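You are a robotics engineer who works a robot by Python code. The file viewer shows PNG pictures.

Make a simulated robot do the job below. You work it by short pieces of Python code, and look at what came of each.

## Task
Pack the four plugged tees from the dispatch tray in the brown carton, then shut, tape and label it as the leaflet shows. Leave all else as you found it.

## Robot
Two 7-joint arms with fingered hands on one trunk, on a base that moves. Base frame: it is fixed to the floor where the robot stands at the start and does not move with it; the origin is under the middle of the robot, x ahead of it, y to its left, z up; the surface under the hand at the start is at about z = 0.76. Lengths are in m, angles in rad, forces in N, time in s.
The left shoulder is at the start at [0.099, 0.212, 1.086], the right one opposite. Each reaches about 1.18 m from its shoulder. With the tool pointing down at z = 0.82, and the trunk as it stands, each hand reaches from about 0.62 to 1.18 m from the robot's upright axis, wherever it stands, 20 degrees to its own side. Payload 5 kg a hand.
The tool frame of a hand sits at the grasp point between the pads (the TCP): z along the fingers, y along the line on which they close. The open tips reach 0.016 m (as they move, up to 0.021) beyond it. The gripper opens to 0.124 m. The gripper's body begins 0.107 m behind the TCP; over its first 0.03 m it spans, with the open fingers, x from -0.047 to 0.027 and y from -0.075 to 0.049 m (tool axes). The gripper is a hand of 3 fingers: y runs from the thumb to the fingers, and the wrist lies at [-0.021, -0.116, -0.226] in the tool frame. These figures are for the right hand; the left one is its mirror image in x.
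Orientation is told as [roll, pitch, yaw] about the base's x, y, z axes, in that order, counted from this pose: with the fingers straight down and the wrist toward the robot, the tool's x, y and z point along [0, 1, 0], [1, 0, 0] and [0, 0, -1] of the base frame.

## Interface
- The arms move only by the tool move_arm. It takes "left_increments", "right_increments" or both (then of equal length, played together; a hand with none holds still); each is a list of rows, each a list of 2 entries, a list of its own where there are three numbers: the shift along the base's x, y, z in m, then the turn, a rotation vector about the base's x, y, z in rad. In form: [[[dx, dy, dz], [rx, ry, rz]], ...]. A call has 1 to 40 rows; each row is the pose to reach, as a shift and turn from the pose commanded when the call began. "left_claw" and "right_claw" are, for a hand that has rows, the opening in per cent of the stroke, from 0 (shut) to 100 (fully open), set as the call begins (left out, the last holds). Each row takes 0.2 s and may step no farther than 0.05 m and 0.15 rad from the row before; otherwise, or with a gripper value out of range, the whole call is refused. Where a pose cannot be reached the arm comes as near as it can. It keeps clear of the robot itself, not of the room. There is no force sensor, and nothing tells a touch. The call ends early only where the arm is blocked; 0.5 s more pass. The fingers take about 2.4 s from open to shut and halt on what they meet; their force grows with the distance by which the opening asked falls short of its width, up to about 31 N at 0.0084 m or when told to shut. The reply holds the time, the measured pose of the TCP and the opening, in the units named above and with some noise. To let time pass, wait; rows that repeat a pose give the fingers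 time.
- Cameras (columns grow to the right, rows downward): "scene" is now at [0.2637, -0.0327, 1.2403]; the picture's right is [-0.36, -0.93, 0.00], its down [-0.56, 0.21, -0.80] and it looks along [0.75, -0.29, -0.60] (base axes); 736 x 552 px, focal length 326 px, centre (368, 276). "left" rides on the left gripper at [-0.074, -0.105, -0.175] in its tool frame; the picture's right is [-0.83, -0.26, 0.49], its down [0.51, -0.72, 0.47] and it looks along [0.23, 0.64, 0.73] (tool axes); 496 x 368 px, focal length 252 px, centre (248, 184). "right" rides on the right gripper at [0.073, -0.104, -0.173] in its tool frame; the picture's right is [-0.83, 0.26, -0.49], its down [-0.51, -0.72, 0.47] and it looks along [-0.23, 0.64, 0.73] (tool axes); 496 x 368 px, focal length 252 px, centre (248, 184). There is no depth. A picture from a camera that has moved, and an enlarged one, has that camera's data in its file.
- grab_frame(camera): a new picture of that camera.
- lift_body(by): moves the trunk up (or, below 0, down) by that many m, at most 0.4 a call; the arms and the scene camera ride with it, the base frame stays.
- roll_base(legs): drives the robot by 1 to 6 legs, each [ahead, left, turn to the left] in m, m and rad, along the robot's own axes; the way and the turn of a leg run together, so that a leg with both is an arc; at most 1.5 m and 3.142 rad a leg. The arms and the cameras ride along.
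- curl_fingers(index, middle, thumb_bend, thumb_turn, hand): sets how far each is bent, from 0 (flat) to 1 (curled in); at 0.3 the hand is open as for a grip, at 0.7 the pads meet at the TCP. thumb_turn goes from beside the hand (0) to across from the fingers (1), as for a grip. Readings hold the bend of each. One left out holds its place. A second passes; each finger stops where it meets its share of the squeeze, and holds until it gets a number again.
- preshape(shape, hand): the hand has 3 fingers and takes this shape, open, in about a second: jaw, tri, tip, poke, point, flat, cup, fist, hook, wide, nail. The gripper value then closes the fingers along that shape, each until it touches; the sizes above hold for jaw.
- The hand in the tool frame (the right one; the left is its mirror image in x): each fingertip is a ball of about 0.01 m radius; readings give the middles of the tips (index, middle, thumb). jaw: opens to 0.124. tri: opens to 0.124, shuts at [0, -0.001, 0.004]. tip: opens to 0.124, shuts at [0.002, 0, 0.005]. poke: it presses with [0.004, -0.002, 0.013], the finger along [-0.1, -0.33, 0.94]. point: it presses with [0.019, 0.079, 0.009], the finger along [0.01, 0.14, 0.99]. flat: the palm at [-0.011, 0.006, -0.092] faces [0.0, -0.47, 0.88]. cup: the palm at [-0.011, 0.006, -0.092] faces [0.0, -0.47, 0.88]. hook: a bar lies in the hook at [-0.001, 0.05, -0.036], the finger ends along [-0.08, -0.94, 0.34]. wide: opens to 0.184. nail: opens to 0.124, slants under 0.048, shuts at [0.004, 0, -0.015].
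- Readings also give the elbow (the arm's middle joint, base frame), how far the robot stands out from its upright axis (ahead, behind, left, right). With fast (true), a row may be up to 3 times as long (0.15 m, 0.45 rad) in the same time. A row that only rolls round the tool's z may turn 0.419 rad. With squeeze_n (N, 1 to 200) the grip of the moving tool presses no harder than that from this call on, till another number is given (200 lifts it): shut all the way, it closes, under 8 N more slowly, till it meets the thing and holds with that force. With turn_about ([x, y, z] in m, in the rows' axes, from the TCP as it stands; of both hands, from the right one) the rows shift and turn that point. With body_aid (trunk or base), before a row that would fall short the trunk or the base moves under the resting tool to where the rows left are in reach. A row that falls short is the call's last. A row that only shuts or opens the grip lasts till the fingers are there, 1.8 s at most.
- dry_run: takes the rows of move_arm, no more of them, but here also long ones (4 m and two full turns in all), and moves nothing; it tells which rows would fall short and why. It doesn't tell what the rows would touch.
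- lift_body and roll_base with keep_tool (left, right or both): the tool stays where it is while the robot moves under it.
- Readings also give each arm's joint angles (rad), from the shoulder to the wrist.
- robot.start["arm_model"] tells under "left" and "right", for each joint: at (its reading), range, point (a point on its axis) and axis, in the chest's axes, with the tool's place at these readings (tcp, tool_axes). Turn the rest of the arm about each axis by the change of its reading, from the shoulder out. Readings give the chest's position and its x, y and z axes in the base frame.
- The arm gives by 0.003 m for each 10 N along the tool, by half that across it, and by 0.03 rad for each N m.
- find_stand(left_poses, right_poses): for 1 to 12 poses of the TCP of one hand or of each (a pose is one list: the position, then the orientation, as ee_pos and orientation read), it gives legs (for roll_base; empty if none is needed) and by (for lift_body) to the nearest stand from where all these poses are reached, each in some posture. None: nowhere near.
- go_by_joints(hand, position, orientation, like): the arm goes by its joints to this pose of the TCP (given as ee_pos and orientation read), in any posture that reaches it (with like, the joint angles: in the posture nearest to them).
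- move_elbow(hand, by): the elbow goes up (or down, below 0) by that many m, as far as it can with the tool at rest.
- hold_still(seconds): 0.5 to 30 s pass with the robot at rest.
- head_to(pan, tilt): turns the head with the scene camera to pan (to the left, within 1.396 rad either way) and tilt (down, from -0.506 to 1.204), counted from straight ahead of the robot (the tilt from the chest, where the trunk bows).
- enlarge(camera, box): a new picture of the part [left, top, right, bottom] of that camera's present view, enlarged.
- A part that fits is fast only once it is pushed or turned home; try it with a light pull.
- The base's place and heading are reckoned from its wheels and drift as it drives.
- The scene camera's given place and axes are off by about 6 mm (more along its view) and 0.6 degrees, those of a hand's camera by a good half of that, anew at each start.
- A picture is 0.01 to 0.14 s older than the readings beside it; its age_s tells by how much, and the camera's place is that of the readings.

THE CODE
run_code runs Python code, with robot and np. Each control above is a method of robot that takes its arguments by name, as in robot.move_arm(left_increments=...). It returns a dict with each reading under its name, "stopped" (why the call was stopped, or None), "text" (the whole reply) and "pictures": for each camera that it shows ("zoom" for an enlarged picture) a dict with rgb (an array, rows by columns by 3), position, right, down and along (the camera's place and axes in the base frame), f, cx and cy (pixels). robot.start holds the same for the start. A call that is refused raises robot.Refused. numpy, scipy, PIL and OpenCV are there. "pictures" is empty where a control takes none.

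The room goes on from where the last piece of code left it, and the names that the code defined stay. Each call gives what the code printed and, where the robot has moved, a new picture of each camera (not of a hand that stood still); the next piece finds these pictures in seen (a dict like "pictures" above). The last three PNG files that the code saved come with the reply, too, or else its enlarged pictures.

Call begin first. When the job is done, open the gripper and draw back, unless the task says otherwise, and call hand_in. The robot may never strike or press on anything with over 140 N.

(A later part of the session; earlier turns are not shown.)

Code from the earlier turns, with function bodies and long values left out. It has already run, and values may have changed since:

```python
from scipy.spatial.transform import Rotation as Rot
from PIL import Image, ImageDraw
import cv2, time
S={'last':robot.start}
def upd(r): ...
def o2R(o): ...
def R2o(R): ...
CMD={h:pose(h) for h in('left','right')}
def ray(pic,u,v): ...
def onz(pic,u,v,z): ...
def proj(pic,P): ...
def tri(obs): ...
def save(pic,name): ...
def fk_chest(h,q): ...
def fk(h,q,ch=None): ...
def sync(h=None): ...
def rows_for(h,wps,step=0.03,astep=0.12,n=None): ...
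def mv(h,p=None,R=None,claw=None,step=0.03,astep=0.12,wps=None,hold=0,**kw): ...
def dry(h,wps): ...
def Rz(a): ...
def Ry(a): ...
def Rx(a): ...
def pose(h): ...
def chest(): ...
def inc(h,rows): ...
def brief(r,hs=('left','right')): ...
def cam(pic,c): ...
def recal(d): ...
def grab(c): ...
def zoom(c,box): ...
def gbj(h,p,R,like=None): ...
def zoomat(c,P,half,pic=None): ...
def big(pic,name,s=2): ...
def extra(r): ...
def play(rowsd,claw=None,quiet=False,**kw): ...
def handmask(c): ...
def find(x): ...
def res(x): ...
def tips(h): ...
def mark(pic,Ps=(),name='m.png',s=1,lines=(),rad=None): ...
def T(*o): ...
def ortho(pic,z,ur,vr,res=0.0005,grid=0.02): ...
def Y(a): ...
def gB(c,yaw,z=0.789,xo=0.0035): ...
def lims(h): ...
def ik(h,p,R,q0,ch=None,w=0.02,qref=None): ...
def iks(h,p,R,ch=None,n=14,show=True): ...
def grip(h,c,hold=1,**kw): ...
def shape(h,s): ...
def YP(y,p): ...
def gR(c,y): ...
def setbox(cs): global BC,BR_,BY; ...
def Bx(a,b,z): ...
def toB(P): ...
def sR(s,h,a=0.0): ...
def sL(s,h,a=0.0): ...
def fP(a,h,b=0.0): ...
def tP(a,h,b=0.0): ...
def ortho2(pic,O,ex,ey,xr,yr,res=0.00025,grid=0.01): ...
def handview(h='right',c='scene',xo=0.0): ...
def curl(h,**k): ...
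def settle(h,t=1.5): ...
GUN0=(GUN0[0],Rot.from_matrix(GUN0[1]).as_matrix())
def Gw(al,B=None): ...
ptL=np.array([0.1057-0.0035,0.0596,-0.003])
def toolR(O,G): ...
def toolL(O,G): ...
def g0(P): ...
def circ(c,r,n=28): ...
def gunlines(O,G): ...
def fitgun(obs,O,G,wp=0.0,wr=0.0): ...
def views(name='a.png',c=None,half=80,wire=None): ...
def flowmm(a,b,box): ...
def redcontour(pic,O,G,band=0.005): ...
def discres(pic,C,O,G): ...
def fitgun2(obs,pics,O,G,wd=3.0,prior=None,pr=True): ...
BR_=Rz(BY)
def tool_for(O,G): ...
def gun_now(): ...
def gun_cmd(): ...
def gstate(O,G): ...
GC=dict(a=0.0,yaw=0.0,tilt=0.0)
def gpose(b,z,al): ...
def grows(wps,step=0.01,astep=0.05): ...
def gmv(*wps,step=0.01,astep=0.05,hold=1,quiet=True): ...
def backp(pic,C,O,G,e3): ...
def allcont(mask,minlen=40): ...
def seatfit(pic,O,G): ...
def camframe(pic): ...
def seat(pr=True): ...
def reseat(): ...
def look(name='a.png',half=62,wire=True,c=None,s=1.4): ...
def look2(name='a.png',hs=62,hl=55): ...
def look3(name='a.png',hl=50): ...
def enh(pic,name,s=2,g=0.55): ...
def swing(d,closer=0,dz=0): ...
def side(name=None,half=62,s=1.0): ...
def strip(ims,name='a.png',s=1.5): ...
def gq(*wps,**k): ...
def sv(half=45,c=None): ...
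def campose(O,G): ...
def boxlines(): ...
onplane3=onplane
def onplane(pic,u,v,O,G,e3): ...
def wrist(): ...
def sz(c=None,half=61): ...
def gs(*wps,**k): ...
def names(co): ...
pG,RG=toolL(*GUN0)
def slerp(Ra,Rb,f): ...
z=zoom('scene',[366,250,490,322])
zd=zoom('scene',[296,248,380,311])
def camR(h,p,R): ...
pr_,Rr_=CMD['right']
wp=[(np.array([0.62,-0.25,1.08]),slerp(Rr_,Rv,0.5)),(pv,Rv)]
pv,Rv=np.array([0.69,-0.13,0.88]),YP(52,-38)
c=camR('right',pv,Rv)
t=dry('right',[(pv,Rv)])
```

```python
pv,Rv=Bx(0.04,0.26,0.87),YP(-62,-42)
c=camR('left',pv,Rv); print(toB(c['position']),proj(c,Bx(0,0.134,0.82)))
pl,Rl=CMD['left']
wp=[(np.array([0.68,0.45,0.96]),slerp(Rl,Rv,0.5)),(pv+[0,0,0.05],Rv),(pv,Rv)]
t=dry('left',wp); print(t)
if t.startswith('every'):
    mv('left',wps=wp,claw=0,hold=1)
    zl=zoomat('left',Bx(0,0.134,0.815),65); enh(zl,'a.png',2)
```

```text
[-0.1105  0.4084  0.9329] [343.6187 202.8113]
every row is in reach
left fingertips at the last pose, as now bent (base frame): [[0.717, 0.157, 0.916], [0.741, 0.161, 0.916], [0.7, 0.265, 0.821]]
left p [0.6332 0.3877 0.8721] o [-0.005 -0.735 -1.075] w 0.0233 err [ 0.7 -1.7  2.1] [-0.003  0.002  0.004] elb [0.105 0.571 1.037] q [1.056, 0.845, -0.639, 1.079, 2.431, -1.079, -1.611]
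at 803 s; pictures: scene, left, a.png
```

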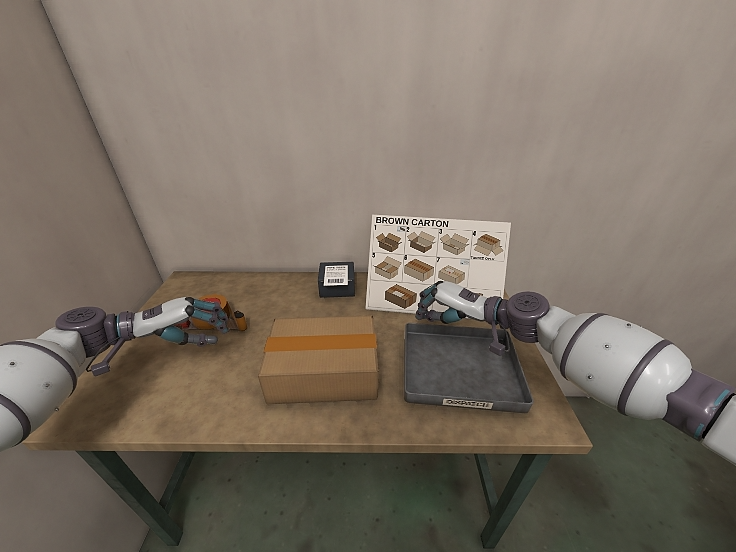

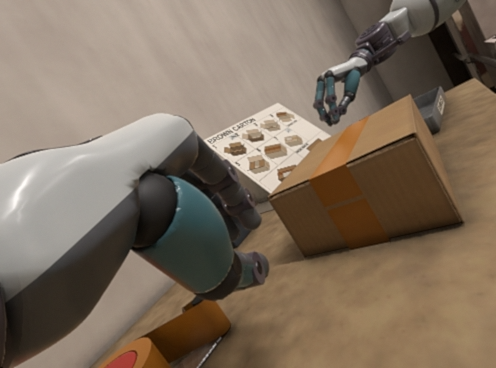

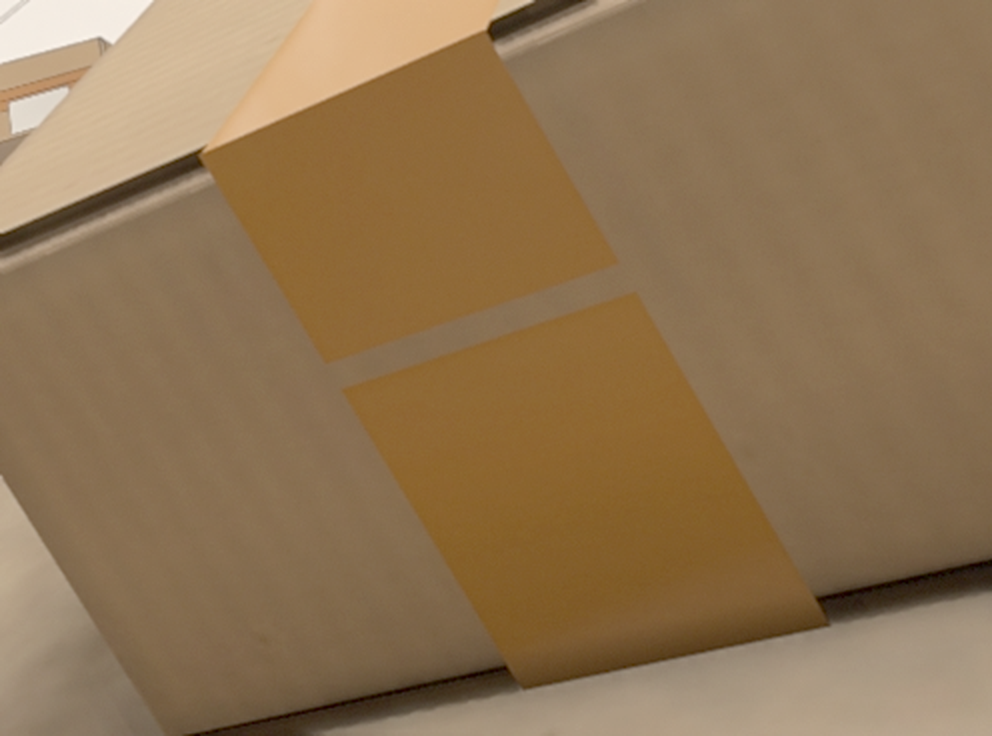

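```python
for n,(u,v) in dict(topL=(200,154),topR=(487,30),endL=(328,363),endR=(620,264),botTopL=(343,390),botTopR=(637,293),botL=(523,689),botR=(830,625)).items():
    print(n,toB(onplane3(zl,u/2,v/2,Bx(0,0.1335,0.8),BR_[:,1])).round(4))
r=zoomat('right',Bx(0,-0.134,0.815),41); a=r['rgb'].astype(float); g=cv2.GaussianBlur(a.mean(2),(0,0),2); m=np.median(g[120:250,180:300]); Image.fromarray(np.clip((g-m)*14+128,0,255).astype(np.uint8)).resize((992,736)).save('a.png')
z=zoom('scene',[372,250,470,322]); enh(z,'b.png',1.8)
```

```text
topL [0.0239 0.1335 0.8648]
topR [-0.024   0.1335  0.8644]
endL [0.0237 0.1335 0.8249]
endR [-0.0236  0.1335  0.8246]
botTopL [0.0239 0.1335 0.8197]
botTopR [-0.0237  0.1335  0.8195]
botL [0.0242 0.1335 0.7604]
botR [-0.0236  0.1335  0.7601]
at 805 s; pictures: a.png, b.png
```

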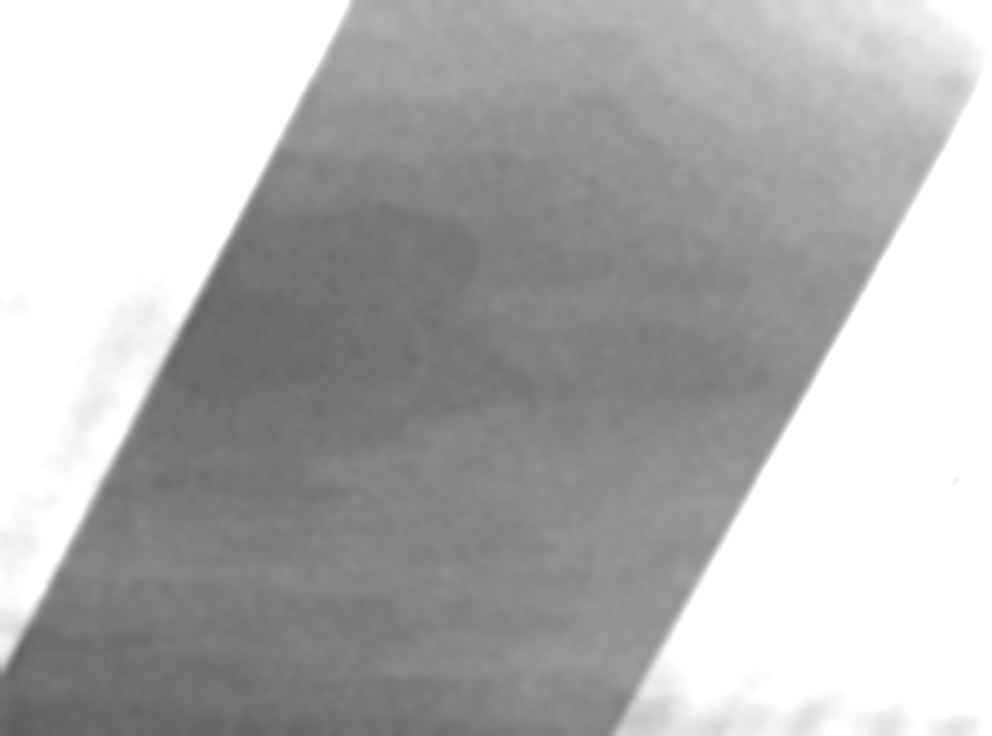

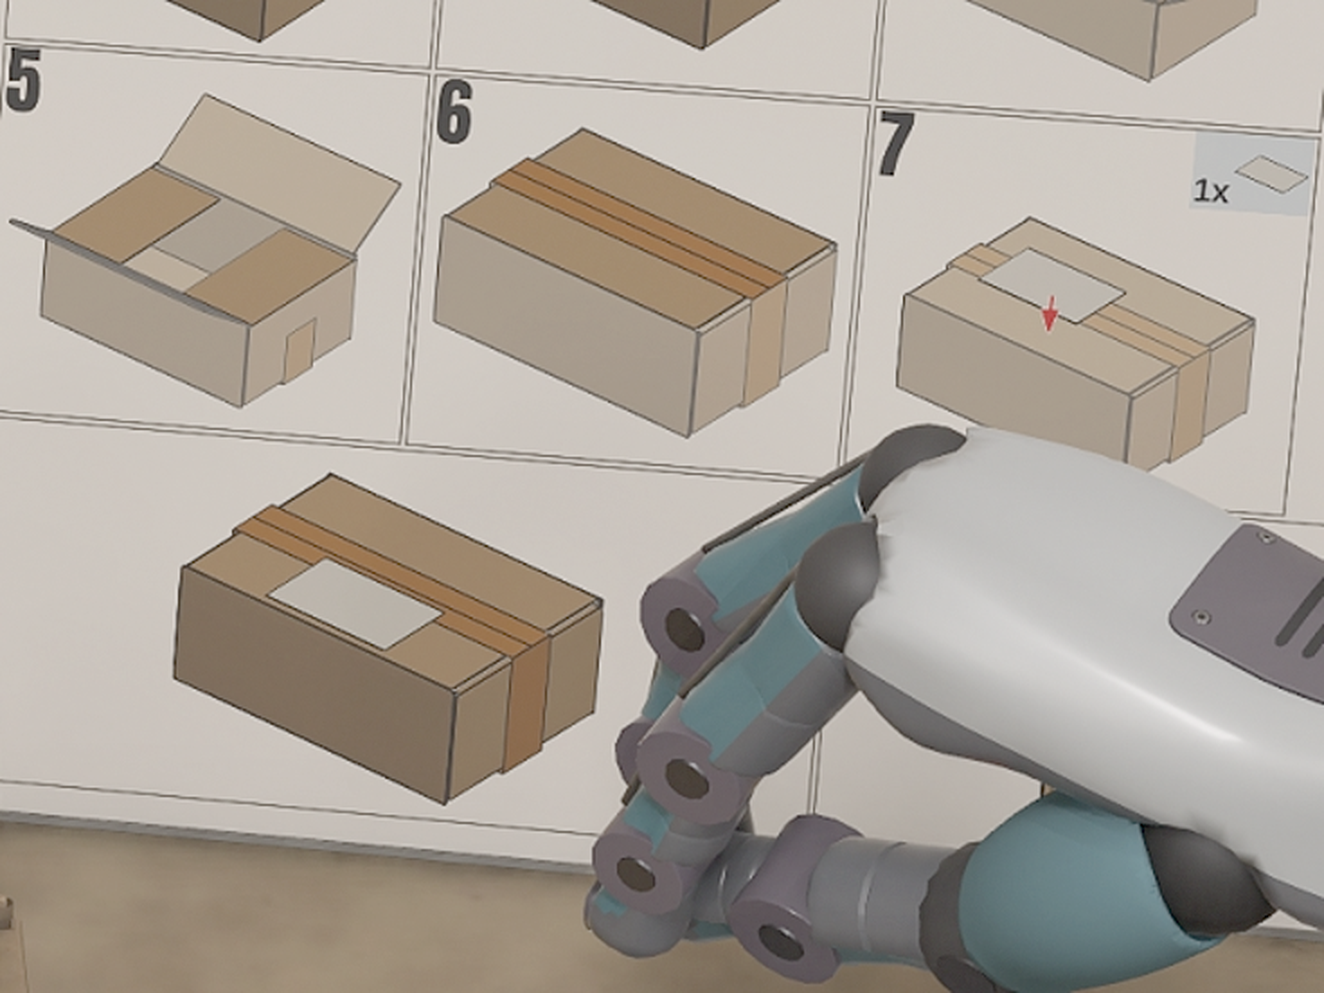

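```python
GC.update(a=0.0,yaw=0.0,tilt=0.0)
q=np.array([1.545,0.6,-1.213,0.641,1.161,-0.716,0.19]); print(lims('left'))
for w in[(0.22,0.87,42),(0.16,0.82,40),(0.14,0.815,40),(0.145,0.81,57)]:
    p_,R_=toolL(*gpose(*w)); q,e,m,pts=ik('left',p_,R_,q)
    print(w,p_.round(3),'cam',(p_+R_@[-0.074,-0.105,-0.175]).round(3),q.round(2),round(e,4),round(m,2),'elb',pts[3].round(2),'wr',pts[5].round(2))
pl,Rl=CMD['left']
wp=[(pl+[0,0,0.07],Rl),(np.array([0.70,0.46,0.97]),slerp(Rl,RG,0.5)),(pG+[-0.02,0.001,0.13],RG),(pG+[0.001,0,0.06],RG)]
t=dry('left',wp); print(t)
if t.startswith('every'):
    mv('left',wps=wp,claw=100,hold=1)
    zs=zoomat('scene',GUN0[0]+GUN0[1]@[0.08,0.04,0],62); zl=zoomat('left',GUN0[0]+GUN0[1]@[0.05,0.03,0],90)
    a=np.array(mark(zs,[],None,1,gunlines(*GUN0)[:6])); b=np.array(mark(zl,[],None,1.5,gunlines(*GUN0)[:6])); Image.fromarray(np.hstack([a,b])).save('a.png')
```

```text
[[-1.1519 -0.4014 -2.5656  0.0349 -2.8623 -2.0071 -3.002 ]
 [ 2.9671  2.5656  2.5656  2.5133  2.8623  2.0071  3.002 ]]
(0.22, 0.87, 42) [0.59  0.383 0.983] cam [0.414 0.387 0.855] [ 0.8   1.12 -0.9   1.73 -1.93 -0.82  2.13] 0.0 0.78 elb [-0.01  0.64  1.08] wr [0.36 0.46 0.91]
(0.16, 0.82, 40) [0.593 0.327 0.931] cam [0.418 0.327 0.803] [ 0.86  1.01 -1.03  1.68 -1.9  -0.89  2.05] 0.0 0.83 elb [0.02 0.61 1.04] wr [0.36 0.4  0.86]
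(0.14, 0.815, 40) [0.595 0.307 0.926] cam [0.419 0.307 0.798] [ 0.86  0.98 -1.04  1.68 -1.89 -0.89  2.01] 0.0 0.83 elb [0.03 0.61 1.03] wr [0.36 0.38 0.85]
(0.145, 0.81, 57) [0.596 0.278 0.928] cam [0.419 0.315 0.809] [ 0.9   1.   -1.06  1.75 -1.89 -0.69  1.76] 0.0 0.76 elb [0.03 0.61 1.05] wr [0.36 0.37 0.88]
every row is in reach
left fingertips at the last pose, as now bent (base frame): [[0.912, 0.267, 0.848], [0.912, 0.29, 0.85], [0.903, 0.277, 0.851]]
left p [0.806  0.4983 0.8522] o [ 0.002 -0.001  0.127] w 0.1229 err [ 0.7 -1.8  0.2] [ 0.002 -0.001 -0.001] elb [0.253 0.5   1.16 ] q [1.634, 0.684, -1.339, 0.785, 1.194, -0.768, 0.297]
at 812 s; pictures: scene, left, a.png
```

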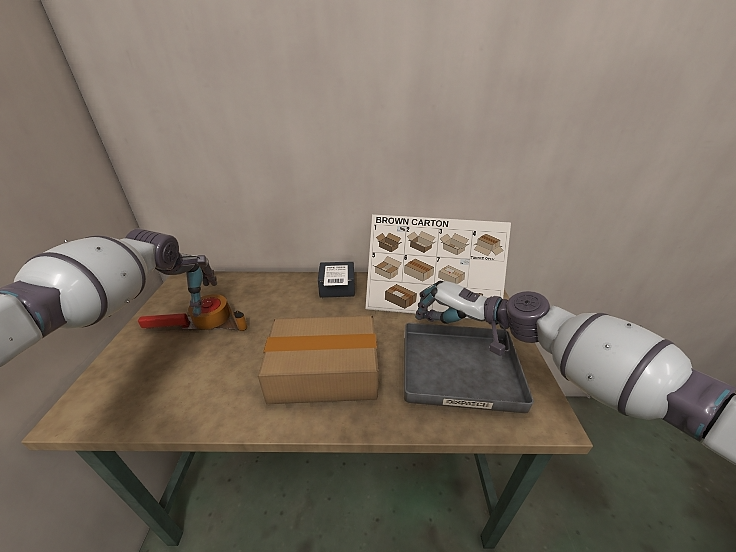

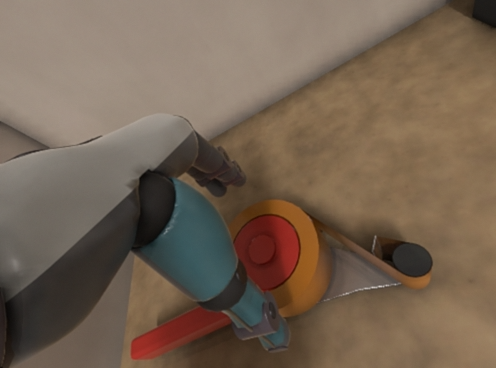

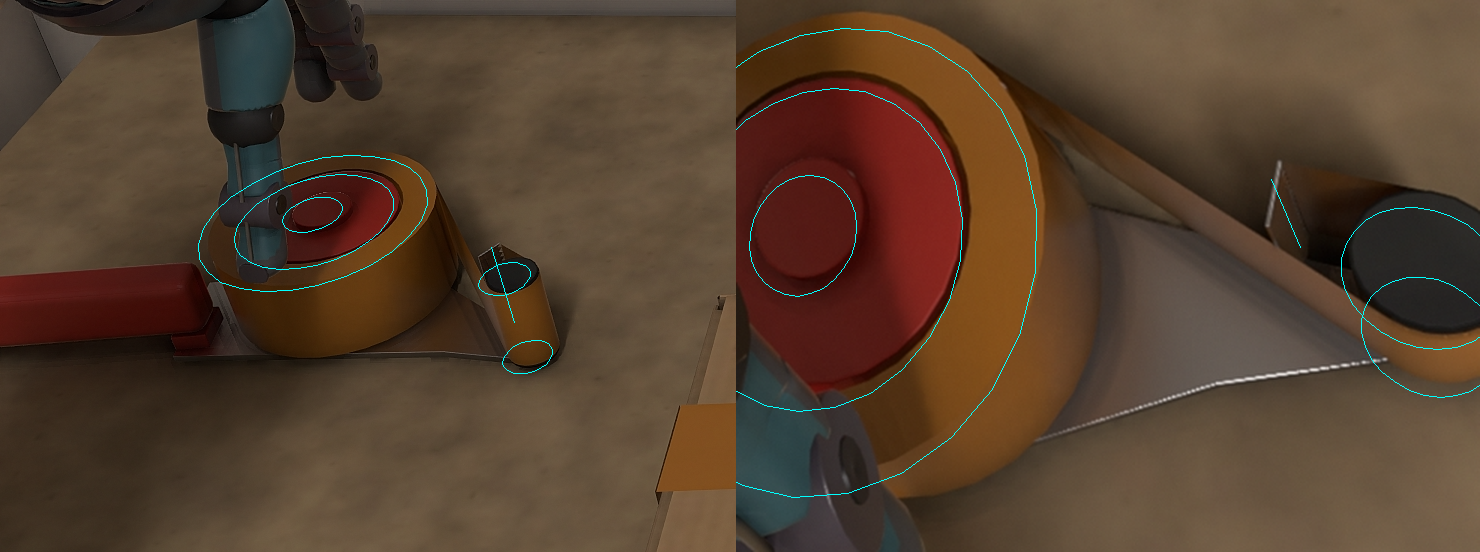

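```python
obs=[(zs,1,'roller',511,277),(zs,1,'blade',499,244),(zs,1,'hub',321,210),(zl,1.5,'blade',1280-736,161),(zl,1.5,'hub',810-736,218)]
Og,Gg=fitgun2(obs,[],*GUN0,prior=lambda P,Q: np.r_[Q[:2,2]*500,(P[2]-0.789)*1000])
print(Og,Gg.round(3))
pG2,RG2=toolL(Og,Gg); print(pG2-pG)
mv('left',wps=[(pG2+[0,0,0.045],RG2),(pG2+[0,0,0.001],RG2)],step=0.012,hold=1)
grip('left',0,hold=2); settle('left',2.5); settle('left',1.5); print(S['last']['left_grip_width'])
```

```text
pts [ 0.2 -0.6 -0.2  0.2  0.1  0.3 -0.1  0.4  0.1 -0.3] disc []
[0.7606 0.3886 0.789 ] [[-0.12   0.993  0.   ]
 [ 0.993  0.12   0.   ]
 [ 0.     0.    -1.   ]]
[ 0.0032 -0.0029  0.0001]
left p [0.8076 0.4963 0.796 ] o [ 0.001 -0.001  0.118] w 0.1229 err [ 0.  -0.9  2.9] [ 0.001 -0.001 -0.002] elb [0.264 0.476 1.132] q [1.574, 0.609, -1.304, 0.649, 1.222, -0.695, 0.201]
left p [0.8084 0.4964 0.7954] o [ 0.001 -0.001  0.118] w 0.1101 err [ 0.8 -0.8  2.3] [ 0.001 -0.001 -0.002] elb [0.264 0.476 1.134] q [1.573, 0.611, -1.304, 0.651, 1.222, -0.693, 0.202]
  tips [[-0.0077, 0.0704, 0.0032], [0.0165, 0.0595, 0.0052], [0.0001, -0.0702, 0.0036]] bend [0.31, 0.38, 0.34, 0.97]
     settled [0.34, 0.38, 0.35, 0.98] [[-0.0094, 0.0643, 0.0056], [0.0162, 0.0581, 0.0049], [-0.0014, -0.0607, 0.0038]]
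     settled [0.34, 0.38, 0.35, 0.98] [[-0.0094, 0.0643, 0.0056], [0.0162, 0.0581, 0.0049], [-0.0014, -0.0607, 0.0038]]
0.1073
at 821 s; pictures: scene, left
```

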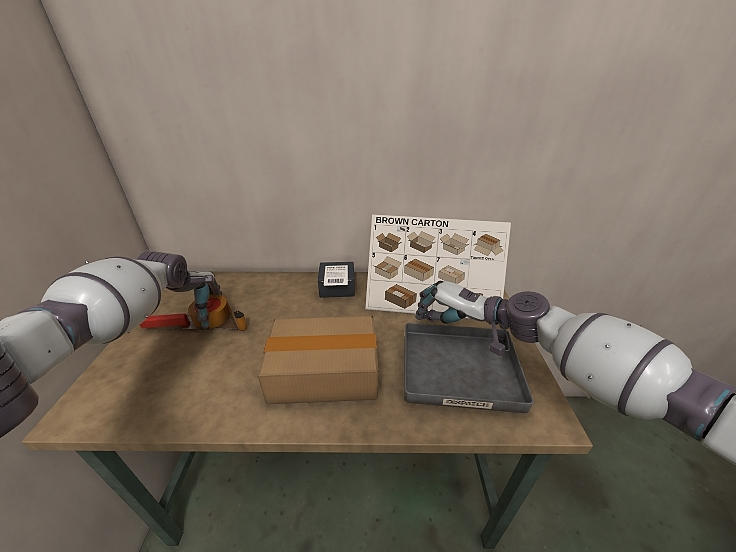

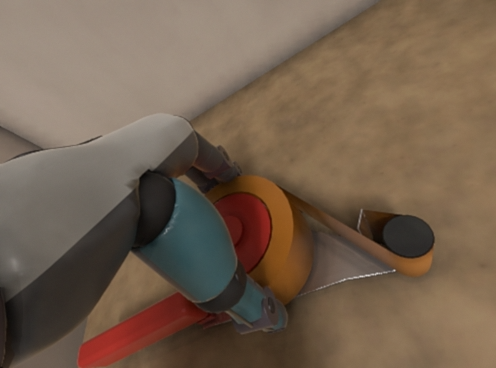

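```python
pW,RW2=toolL(*gpose(0.22,0.86,42))
wp=[(pG2+[0,0,0.08],RG2),(np.array([0.74,0.47,0.94]),slerp(RG2,RW2,0.35)),(np.array([0.66,0.43,0.985]),slerp(RG2,RW2,0.7)),(pW,RW2)]
for p_,R_ in wp:
    Oq=p_-R_@ptL; print('roller',Oq.round(3),'butt',(Oq+R_@[0.293,0.031,0]).round(3))
t=dry('left',wp+[toolL(*gpose(*w)) for w in[(0.16,0.82,40),(0.14,0.815,40),(0.145,0.81,57)]]); print(t)
if t.startswith('every'):
    mv('left',wps=wp[:1],step=0.015); print(S['last']['left_fingertips'])
    mv('left',wps=wp[1:],step=0.02,astep=0.07,hold=2); print(S['last']['left_fingertips'])
    pl,Rl=pose('left'); Og,Gg=pl-Rl@ptL,Rl
    zs=zoomat('scene',Og+Gg@[0.06,0.03,0],62); zl=zoomat('left',Og+Gg@[0.05,0.03,0],110)
    a=np.array(mark(zs,[],None,1,gunlines(Og,Gg)[:6])); b=np.array(mark(zl,[],None,1.5,gunlines(Og,Gg)[:6])); Image.fromarray(np.hstack([a,b])).save('a.png')
```

```text
roller [0.761 0.389 0.869] butt [0.756 0.683 0.869]
roller [0.686 0.38  0.885] butt [0.724 0.66  0.968]
roller [0.628 0.369 0.889] butt [0.66  0.609 1.056]
roller [0.595 0.347 0.86 ] butt [0.583 0.544 1.079]
every row is in reach
left fingertips at the last pose, as now bent (base frame): [[0.643, 0.057, 0.956], [0.645, 0.073, 0.975], [0.662, 0.163, 0.895]]
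left p [0.8085 0.4969 0.8719] o [-0.001 -0.001  0.118] w 0.1072 err [ 1.  -0.3 -0.2] [-0.001 -0.001 -0.002] elb [0.254 0.508 1.166] q [1.646, 0.693, -1.316, 0.806, 1.187, -0.799, 0.288]
[[-0.0082, 0.064, 0.0064], [0.0143, 0.0587, 0.006], [-0.0001, -0.0618, 0.0039]]
left p [0.591  0.3835 0.9742] o [ 1.568 -0.839 -1.508] w 0.1071 err [1.1 0.6 1.5] [-0.001  0.002 -0.   ] elb [-0.02   0.634  1.05 ] q [0.707, 1.066, -0.77, 1.719, -2.016, -0.766, 2.175]
[[-0.0085, 0.0633, 0.0057], [0.0157, 0.0588, 0.0056], [-0.0008, -0.0614, 0.0046]]
at 831 s; pictures: scene, left, a.png
```

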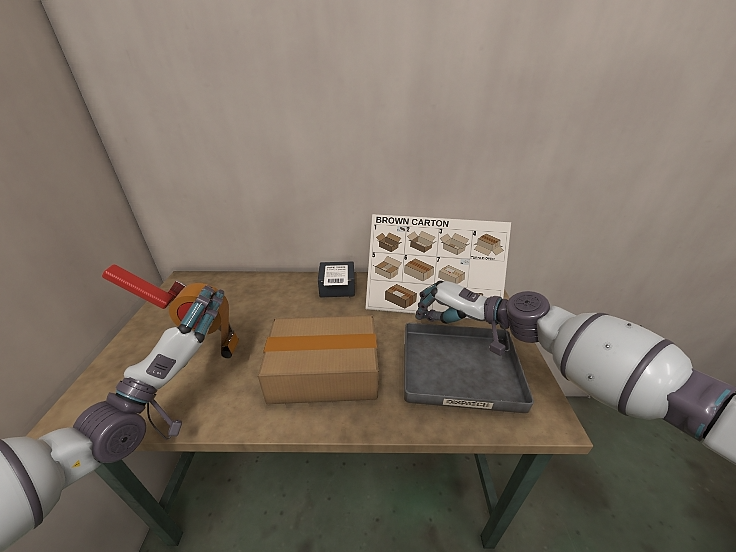

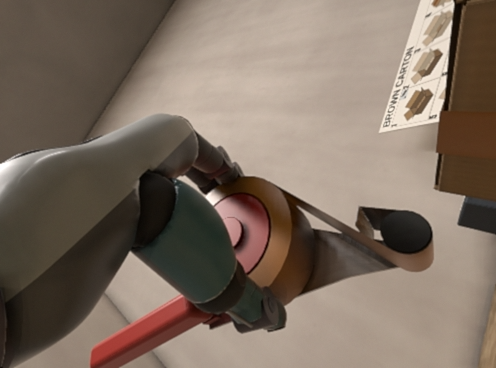

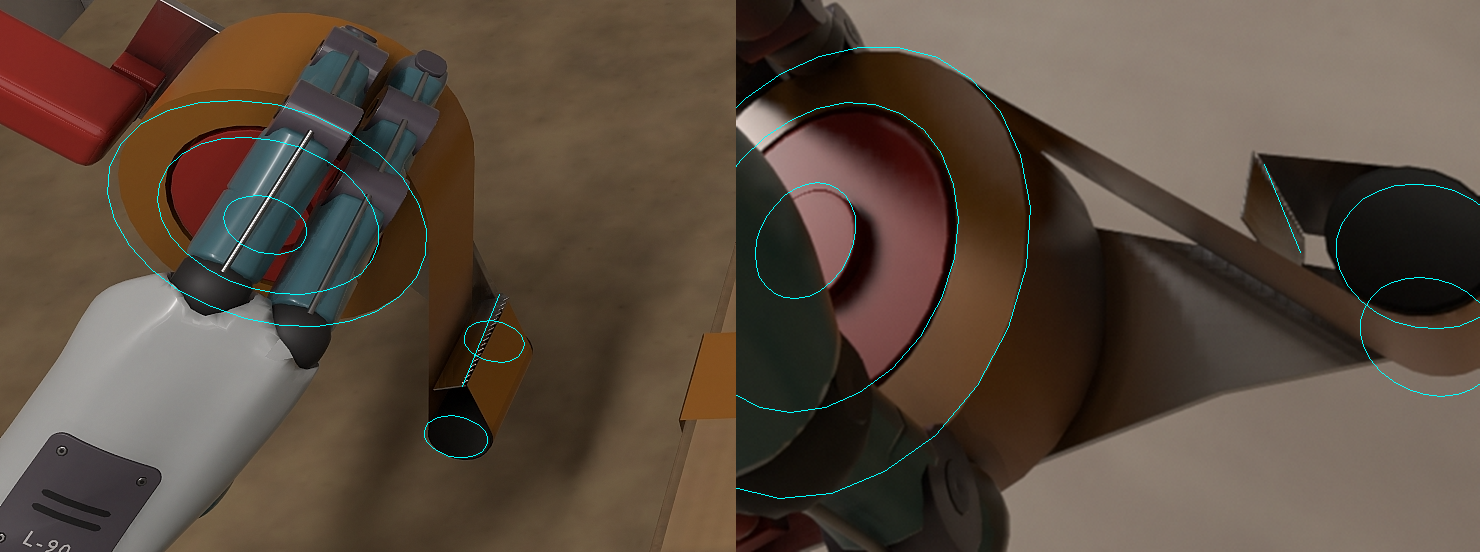

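```python
obs=[(zs,1,'roller',459,438),(zs,1,'blade',467,385),(zs,1,[0.0117,0.0258,0.0253],507,297),(zl,1.5,'blade',1256-736,153),(zl,1.5,'roller',1409-736,242),(zs,1,'pl2',219,32)]
O2,G2=fitgun2(obs,[],Og,Gg,prior=lambda P,Q: np.r_[np.degrees(Rot.from_matrix(Q@Gg.T).as_rotvec())*0.2])
print(gstate(O2,G2)); print(gstate(Og,Gg))
pl,Rl=CMD['left']; GL=[Rl.T@(O2-pl),Rl.T@G2]
a=np.array(mark(zs,[],None,1,gunlines(O2,G2)[:7])); b=np.array(mark(zl,[],None,1.5,gunlines(O2,G2)[:6])); Image.fromarray(np.hstack([a,b])).save('a.png')
RB=YP(75,-45)
wp=[(Bx(0.0,-0.21,0.86),RB),(Bx(0.0,-0.175,0.835),RB)]
t=dry('right',wp+[(Bx(0,-0.15,0.835),RB)]); print(t)
if t.startswith('every'):
    mv('right',wps=wp,hold=1); print(np.array([toB(t) for t in tips('right')]).round(4))
```

```text
pts [ -2.1  -0.5   2.2   0.5   0.7   0.8   2.8  -1.7  -0.3   0.8  -1.5 -24.6] disc []
a -0.0007 b 0.2207 z 0.8622 | al 50.7 yaw 0.8 tilt -2.8
a 0.0009 b 0.2204 z 0.8616 | al 41.9 yaw -0.0 tilt -0.1
every row is in reach
right fingertips at the last pose, as now bent (base frame): [[0.587, -0.171, 0.834], [0.608, -0.183, 0.835], [0.594, -0.182, 0.835]]
right p [ 0.6181 -0.049   0.8339] o [-0.009 -0.781  1.315] w 0.0001 err [-1.1 -1.8 -1.1] [-0.006 -0.005 -0.   ] elb [ 0.172 -0.452  0.996] q [1.131, 0.621, -0.922, 1.246, 2.431, -0.846, -1.637]
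[[-0.0077 -0.1679  0.8332]
 [ 0.0158 -0.1758  0.8339]
 [ 0.0017 -0.1769  0.8355]]
at 835 s; pictures: scene, right, a.png
```

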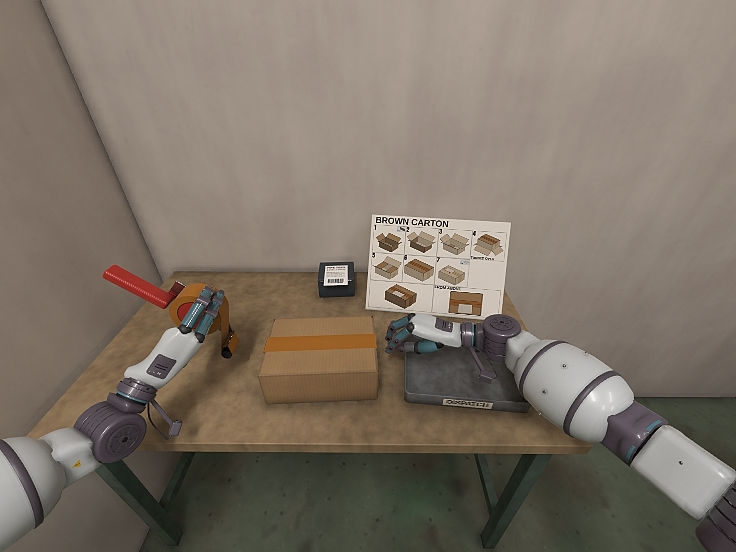

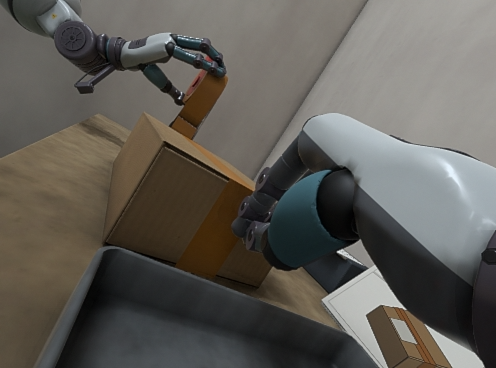

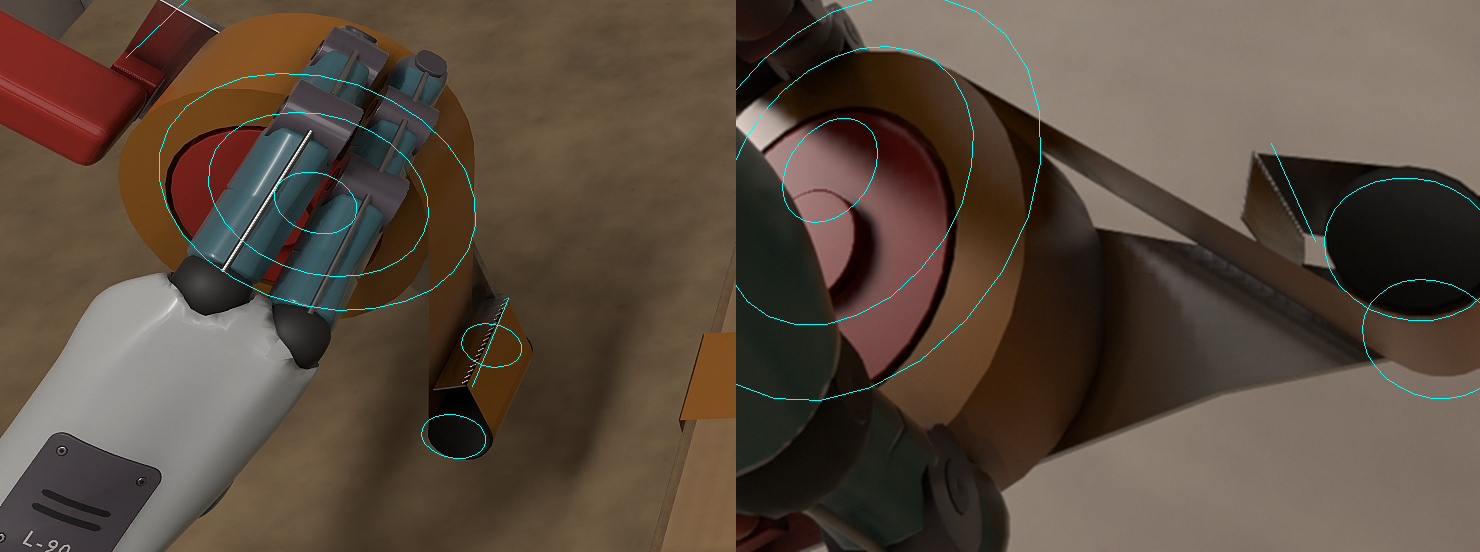

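```python
obs=[(zs,1,'roller',459,438),(zs,1,'blade',467,385),(zs,1,[0.0117,0.0258,0.0253],507,297),(zl,1.5,'blade',1256-736,153),(zl,1.5,'roller',1407-736,241),(zl,1.5,'hub',807-736,245),(zs,1,'hub',273,214)]
O2,G2=fitgun2(obs,[],Og,Gg,prior=lambda P,Q: np.r_[np.degrees(Rot.from_matrix(Q@Gg.T).as_rotvec())*0.2])
print(gstate(O2,G2)); print(gstate(Og,Gg))
pl,Rl=CMD['left']; GL=[Rl.T@(O2-pl),Rl.T@G2]; print(GL[0],np.degrees(Rot.from_matrix(GL[1]).as_rotvec()))
a=np.array(mark(zs,[],None,1,gunlines(O2,G2)[:7])); b=np.array(mark(zl,[],None,1.5,gunlines(O2,G2)[:6])); Image.fromarray(np.hstack([a,b])).save('a.png')
```

```text
pts [-0.3 -0.4 -1.  -0.2 -0.1 -0.1  0.2 -0.1  0.7 -0.7  1.1 -0.8 -0.5 -0.1] disc []
a -0.0008 b 0.2179 z 0.8621 | al 41.4 yaw -1.7 tilt -2.6
a 0.0009 b 0.2204 z 0.8616 | al 41.9 yaw -0.0 tilt -0.1
[-0.1023 -0.0566  0.0022] [ 0.8183 -3.0601 -0.536 ]
at 835 s; pictures: a.png
```

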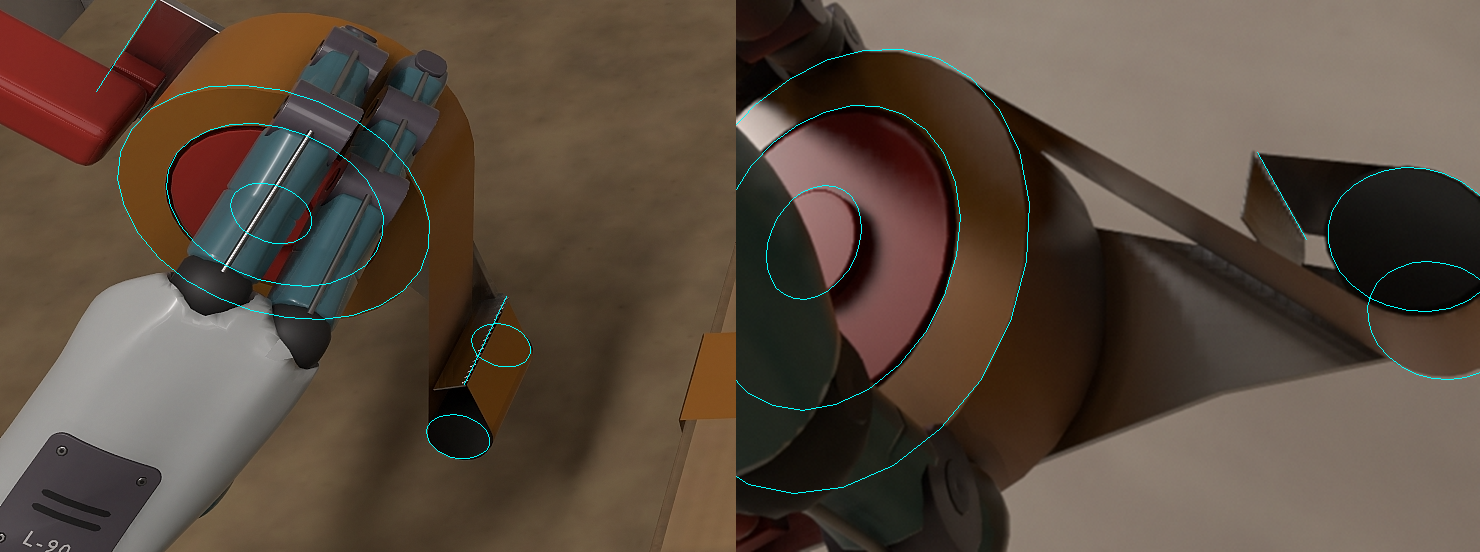

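```python
def ltool(O,G): R=G@GL[1].T; return O-R@GL[0],R
def lgun(): p,R=CMD['left']; return p+R@GL[0],R@GL[1]
def wr(h):
    p,R=pose(h); pc,Rc=CMD[h]; return np.round(BR_.T@Rot.from_matrix(R@Rc.T).as_rotvec(),4), np.round(BR_.T@(p-pc)*1e3,1)
def lmv(*wps,step=0.01,astep=0.05,hold=1):
    O,G=lgun(); rows=[]
    for w in wps:
        P,Q=gpose(*w); rv=Rot.from_matrix(Q@G.T).as_rotvec(); k=max(1,int(np.ceil(max(np.linalg.norm(P-O)/step,np.linalg.norm(rv)/astep)-1e-6)))
        for i in range(1,k+1): rows.append(ltool(O+(P-O)*i/k,Rot.from_rotvec(rv*i/k).as_matrix()@G))
        O,G=P,Q
    play({'left':rows+[rows[-1]]*hold},quiet=True); print(wps[-1],S['ok'],'L',wr('left'),'R',wr('right')[1],S['last']['left_fingertips'])
def lv(): return zoom('left',[318,140,496,272])['rgb'].astype(np.uint8)
mv('right',Bx(0,-0.151,0.835),RB,step=0.006,hold=1); print(np.array([toB(t) for t in tips('right')]).round(4))
lmv((0.165,0.848,38),step=0.015)
lmv((0.147,0.848,38),step=0.005); ims=[lv()]
lmv((0.142,0.848,38),step=0.002,hold=2); ims.append(lv())
lmv((0.138,0.848,38),step=0.002,hold=2); ims.append(lv())
strip(ims,s=1)
```

```text
right p [ 0.6175 -0.0243  0.8339] o [-0.009 -0.779  1.315] w 0.0001 err [-0.2 -1.1 -1.1] [-0.008 -0.005 -0.   ] elb [ 0.178 -0.444  0.994] q [1.136, 0.604, -0.941, 1.262, 2.421, -0.806, -1.625]
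[[-0.0066 -0.1438  0.8342]
 [ 0.0168 -0.1511  0.8339]
 [ 0.0026 -0.1522  0.8355]]
(0.165, 0.848, 38) True L (array([-0.0023, -0.0019,  0.0027]), array([ 0.5, -0.8,  1.3])) R [-0.4 -1.  -0.9] [[-0.0092, 0.0641, 0.0055], [0.0151, 0.0591, 0.006], [-0.0009, -0.0622, 0.0036]]
(0.147, 0.848, 38) True L (array([-0.0003, -0.0007,  0.0021]), array([ 0.4,  0.5, -0.8])) R [-0.4 -1.  -0.9] [[-0.0092, 0.0641, 0.0055], [0.0151, 0.0591, 0.006], [-0.0009, -0.0622, 0.0036]]
(0.142, 0.848, 38) True L (array([0.0047, 0.0004, 0.0005]), array([-0.5,  1.9,  0.1])) R [-0.4 -0.9 -0.9] [[-0.009, 0.0624, 0.0062], [0.0151, 0.0591, 0.006], [-0.0004, -0.0615, 0.0036]]
(0.138, 0.848, 38) True L (array([ 0.0137, -0.0023,  0.0016]), array([2.5, 1.5, 0.2])) R [-0.4 -0.9 -0.9] [[-0.0093, 0.0642, 0.0059], [0.0151, 0.0591, 0.006], [0.0018, -0.0626, 0.0034]]
at 844 s; pictures: scene, right, left, a.png
```

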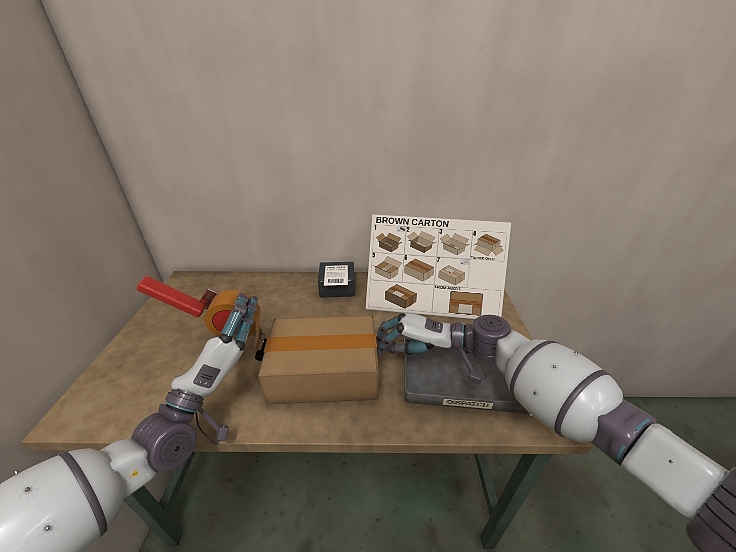

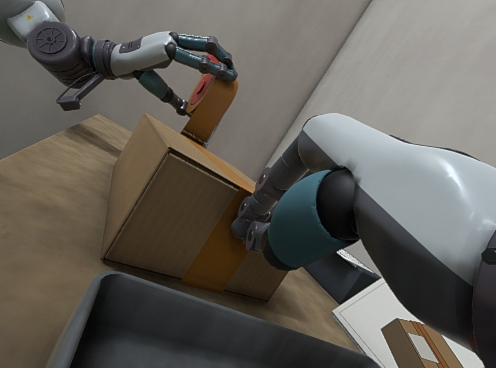

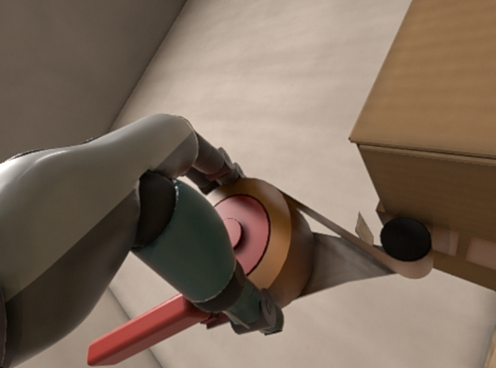

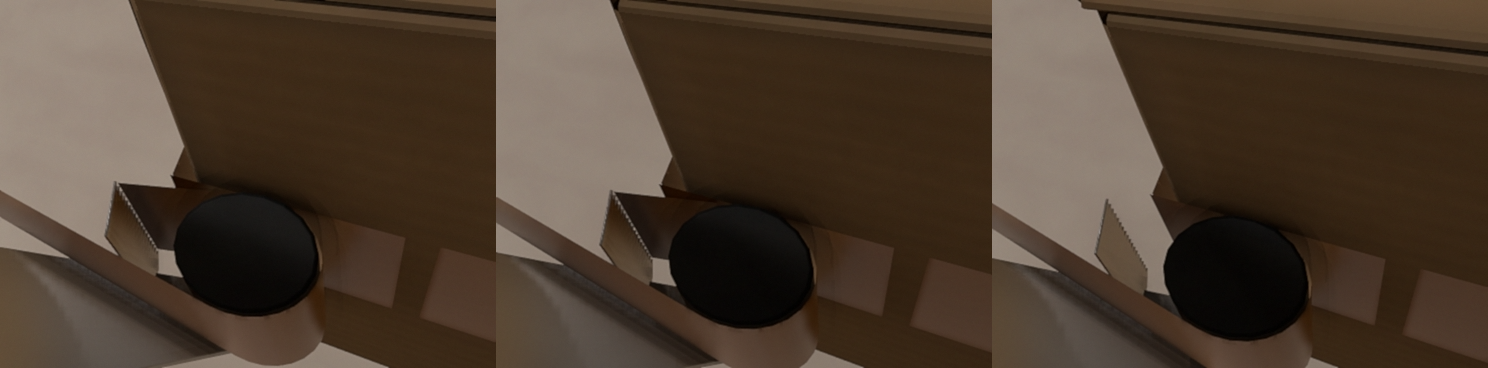

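```python
lmv((0.136,0.848,38),step=0.002)
lmv((0.136,0.832,39),step=0.003); ims=[lv()]
lmv((0.136,0.818,40),step=0.003,hold=2); ims.append(lv())
lmv((0.136,0.811,40),step=0.003,hold=2); ims.append(lv())
strip(ims,s=1)
```

```text
(0.136, 0.848, 38) True L (array([ 0.0247, -0.0025,  0.0046]), array([2.1, 3. , 1.5])) R [ 0.2 -0.4  0.4] [[-0.0091, 0.063, 0.0058], [0.0158, 0.0586, 0.0057], [0.0009, -0.0619, 0.0035]]
(0.136, 0.832, 39) True L (array([ 0.0272, -0.0037,  0.0014]), array([0.8, 3. , 2.3])) R [ 0.4 -0.3  0.3] [[-0.0073, 0.0607, 0.0059], [0.0158, 0.0586, 0.0057], [0.0, -0.0627, 0.0034]]
(0.136, 0.818, 40) True L (array([ 0.0308, -0.0015,  0.0013]), array([1.6, 2.9, 1.5])) R [ 0.4 -0.3  0.3] [[-0.0073, 0.0607, 0.0059], [0.0158, 0.0586, 0.0057], [0.0, -0.0627, 0.0034]]
(0.136, 0.811, 40) True L (array([ 0.0318, -0.0029,  0.0048]), array([1.6, 2.4, 1.3])) R [ 0.4 -0.3  0.3] [[-0.0073, 0.0607, 0.0059], [0.0158, 0.0586, 0.0057], [0.0, -0.0627, 0.0034]]
at 850 s; pictures: scene, left, a.png
```

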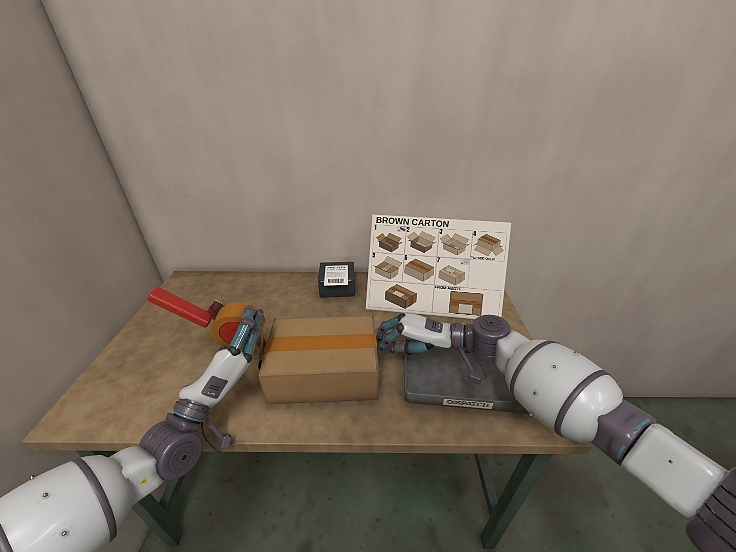

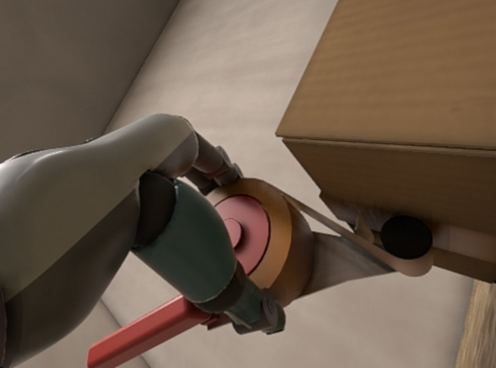

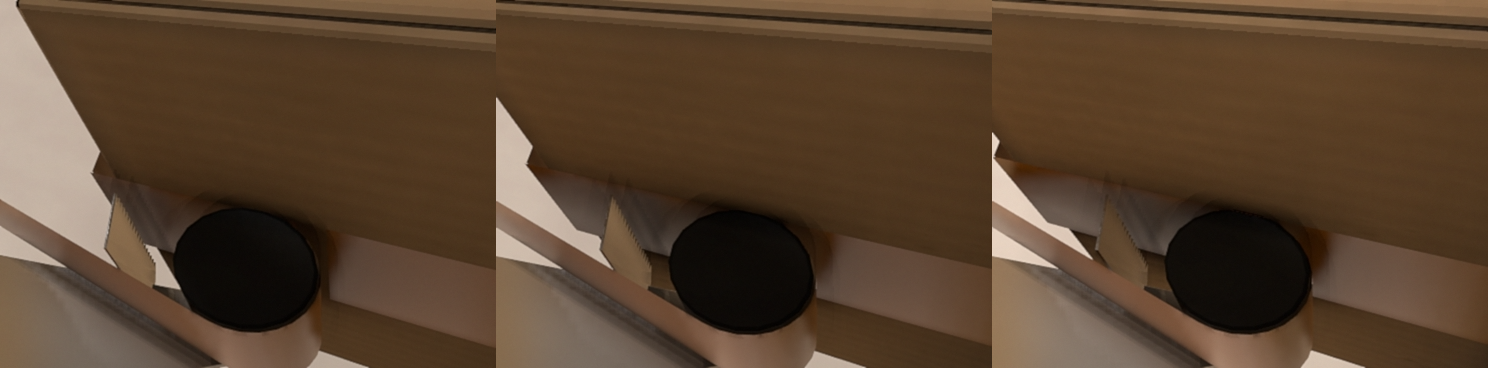

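```python
lmv((0.141,0.811,46),step=0.002); ims=[lv()]
lmv((0.142,0.811,52),step=0.002,astep=0.035,hold=2); ims.append(lv())
lmv((0.142,0.811,55),step=0.002,astep=0.02,hold=2); ims.append(lv())
strip(ims,s=1)
```

```text
(0.141, 0.811, 46) True L (array([ 0.023 , -0.0045, -0.0013]), array([2.3, 2.7, 1.4])) R [ 0.3 -0.4  0.3] [[-0.0073, 0.0607, 0.0059], [0.0168, 0.0577, 0.0066], [-0.003, -0.0619, 0.0045]]
(0.142, 0.811, 52) True L (array([ 0.0183, -0.0043,  0.0024]), array([1.5, 1.5, 1.1])) R [ 0.4 -0.4  0.3] [[-0.0073, 0.0607, 0.0059], [0.0156, 0.0583, 0.0061], [-0.001, -0.0627, 0.0044]]
(0.142, 0.811, 55) True L (array([ 0.0181, -0.0004,  0.0038]), array([2.7, 2.8, 2.8])) R [ 0.3 -0.4  0.3] [[-0.0073, 0.0607, 0.0059], [0.0156, 0.0583, 0.0061], [0.0007, -0.0625, 0.0042]]
at 853 s; pictures: scene, left, a.png
```

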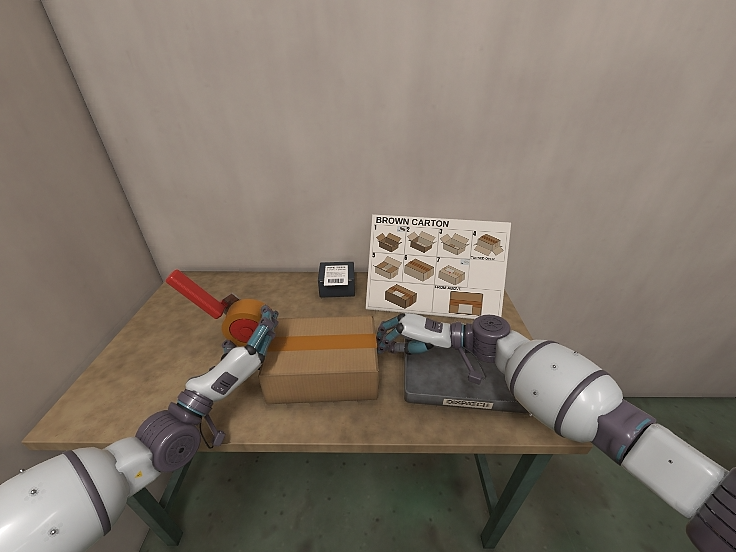

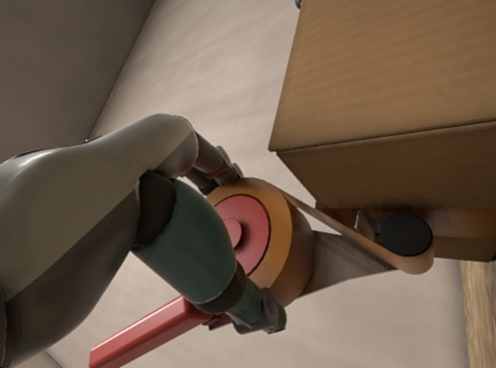

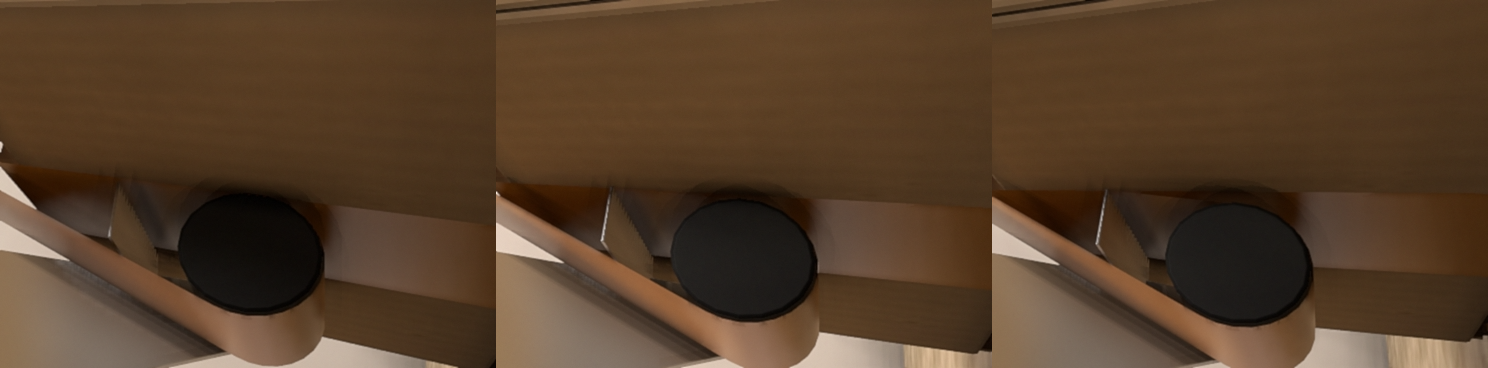

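```python
lmv((0.165,0.811,55),step=0.005); ims=[lv()]
lmv((0.21,0.84,48),step=0.012); ims.append(lv())
strip(ims,s=1.5)
```

```text
(0.165, 0.811, 55) True L (array([0.0001, 0.0032, 0.0005]), array([ 1.5, -0.5,  0.2])) R [ 0.3 -0.6  0.2] [[-0.0081, 0.0645, 0.0065], [0.0164, 0.0594, 0.0063], [-0.003, -0.0602, 0.0046]]
(0.21, 0.84, 48) True L (array([ 0.0042, -0.0033,  0.0003]), array([ 0.2, -0.2,  1.1])) R [ 0.4 -0.6  0.2] [[-0.0092, 0.0628, 0.006], [0.0164, 0.0594, 0.0063], [-0.0003, -0.0599, 0.0053]]
at 856 s; pictures: scene, left, a.png
```

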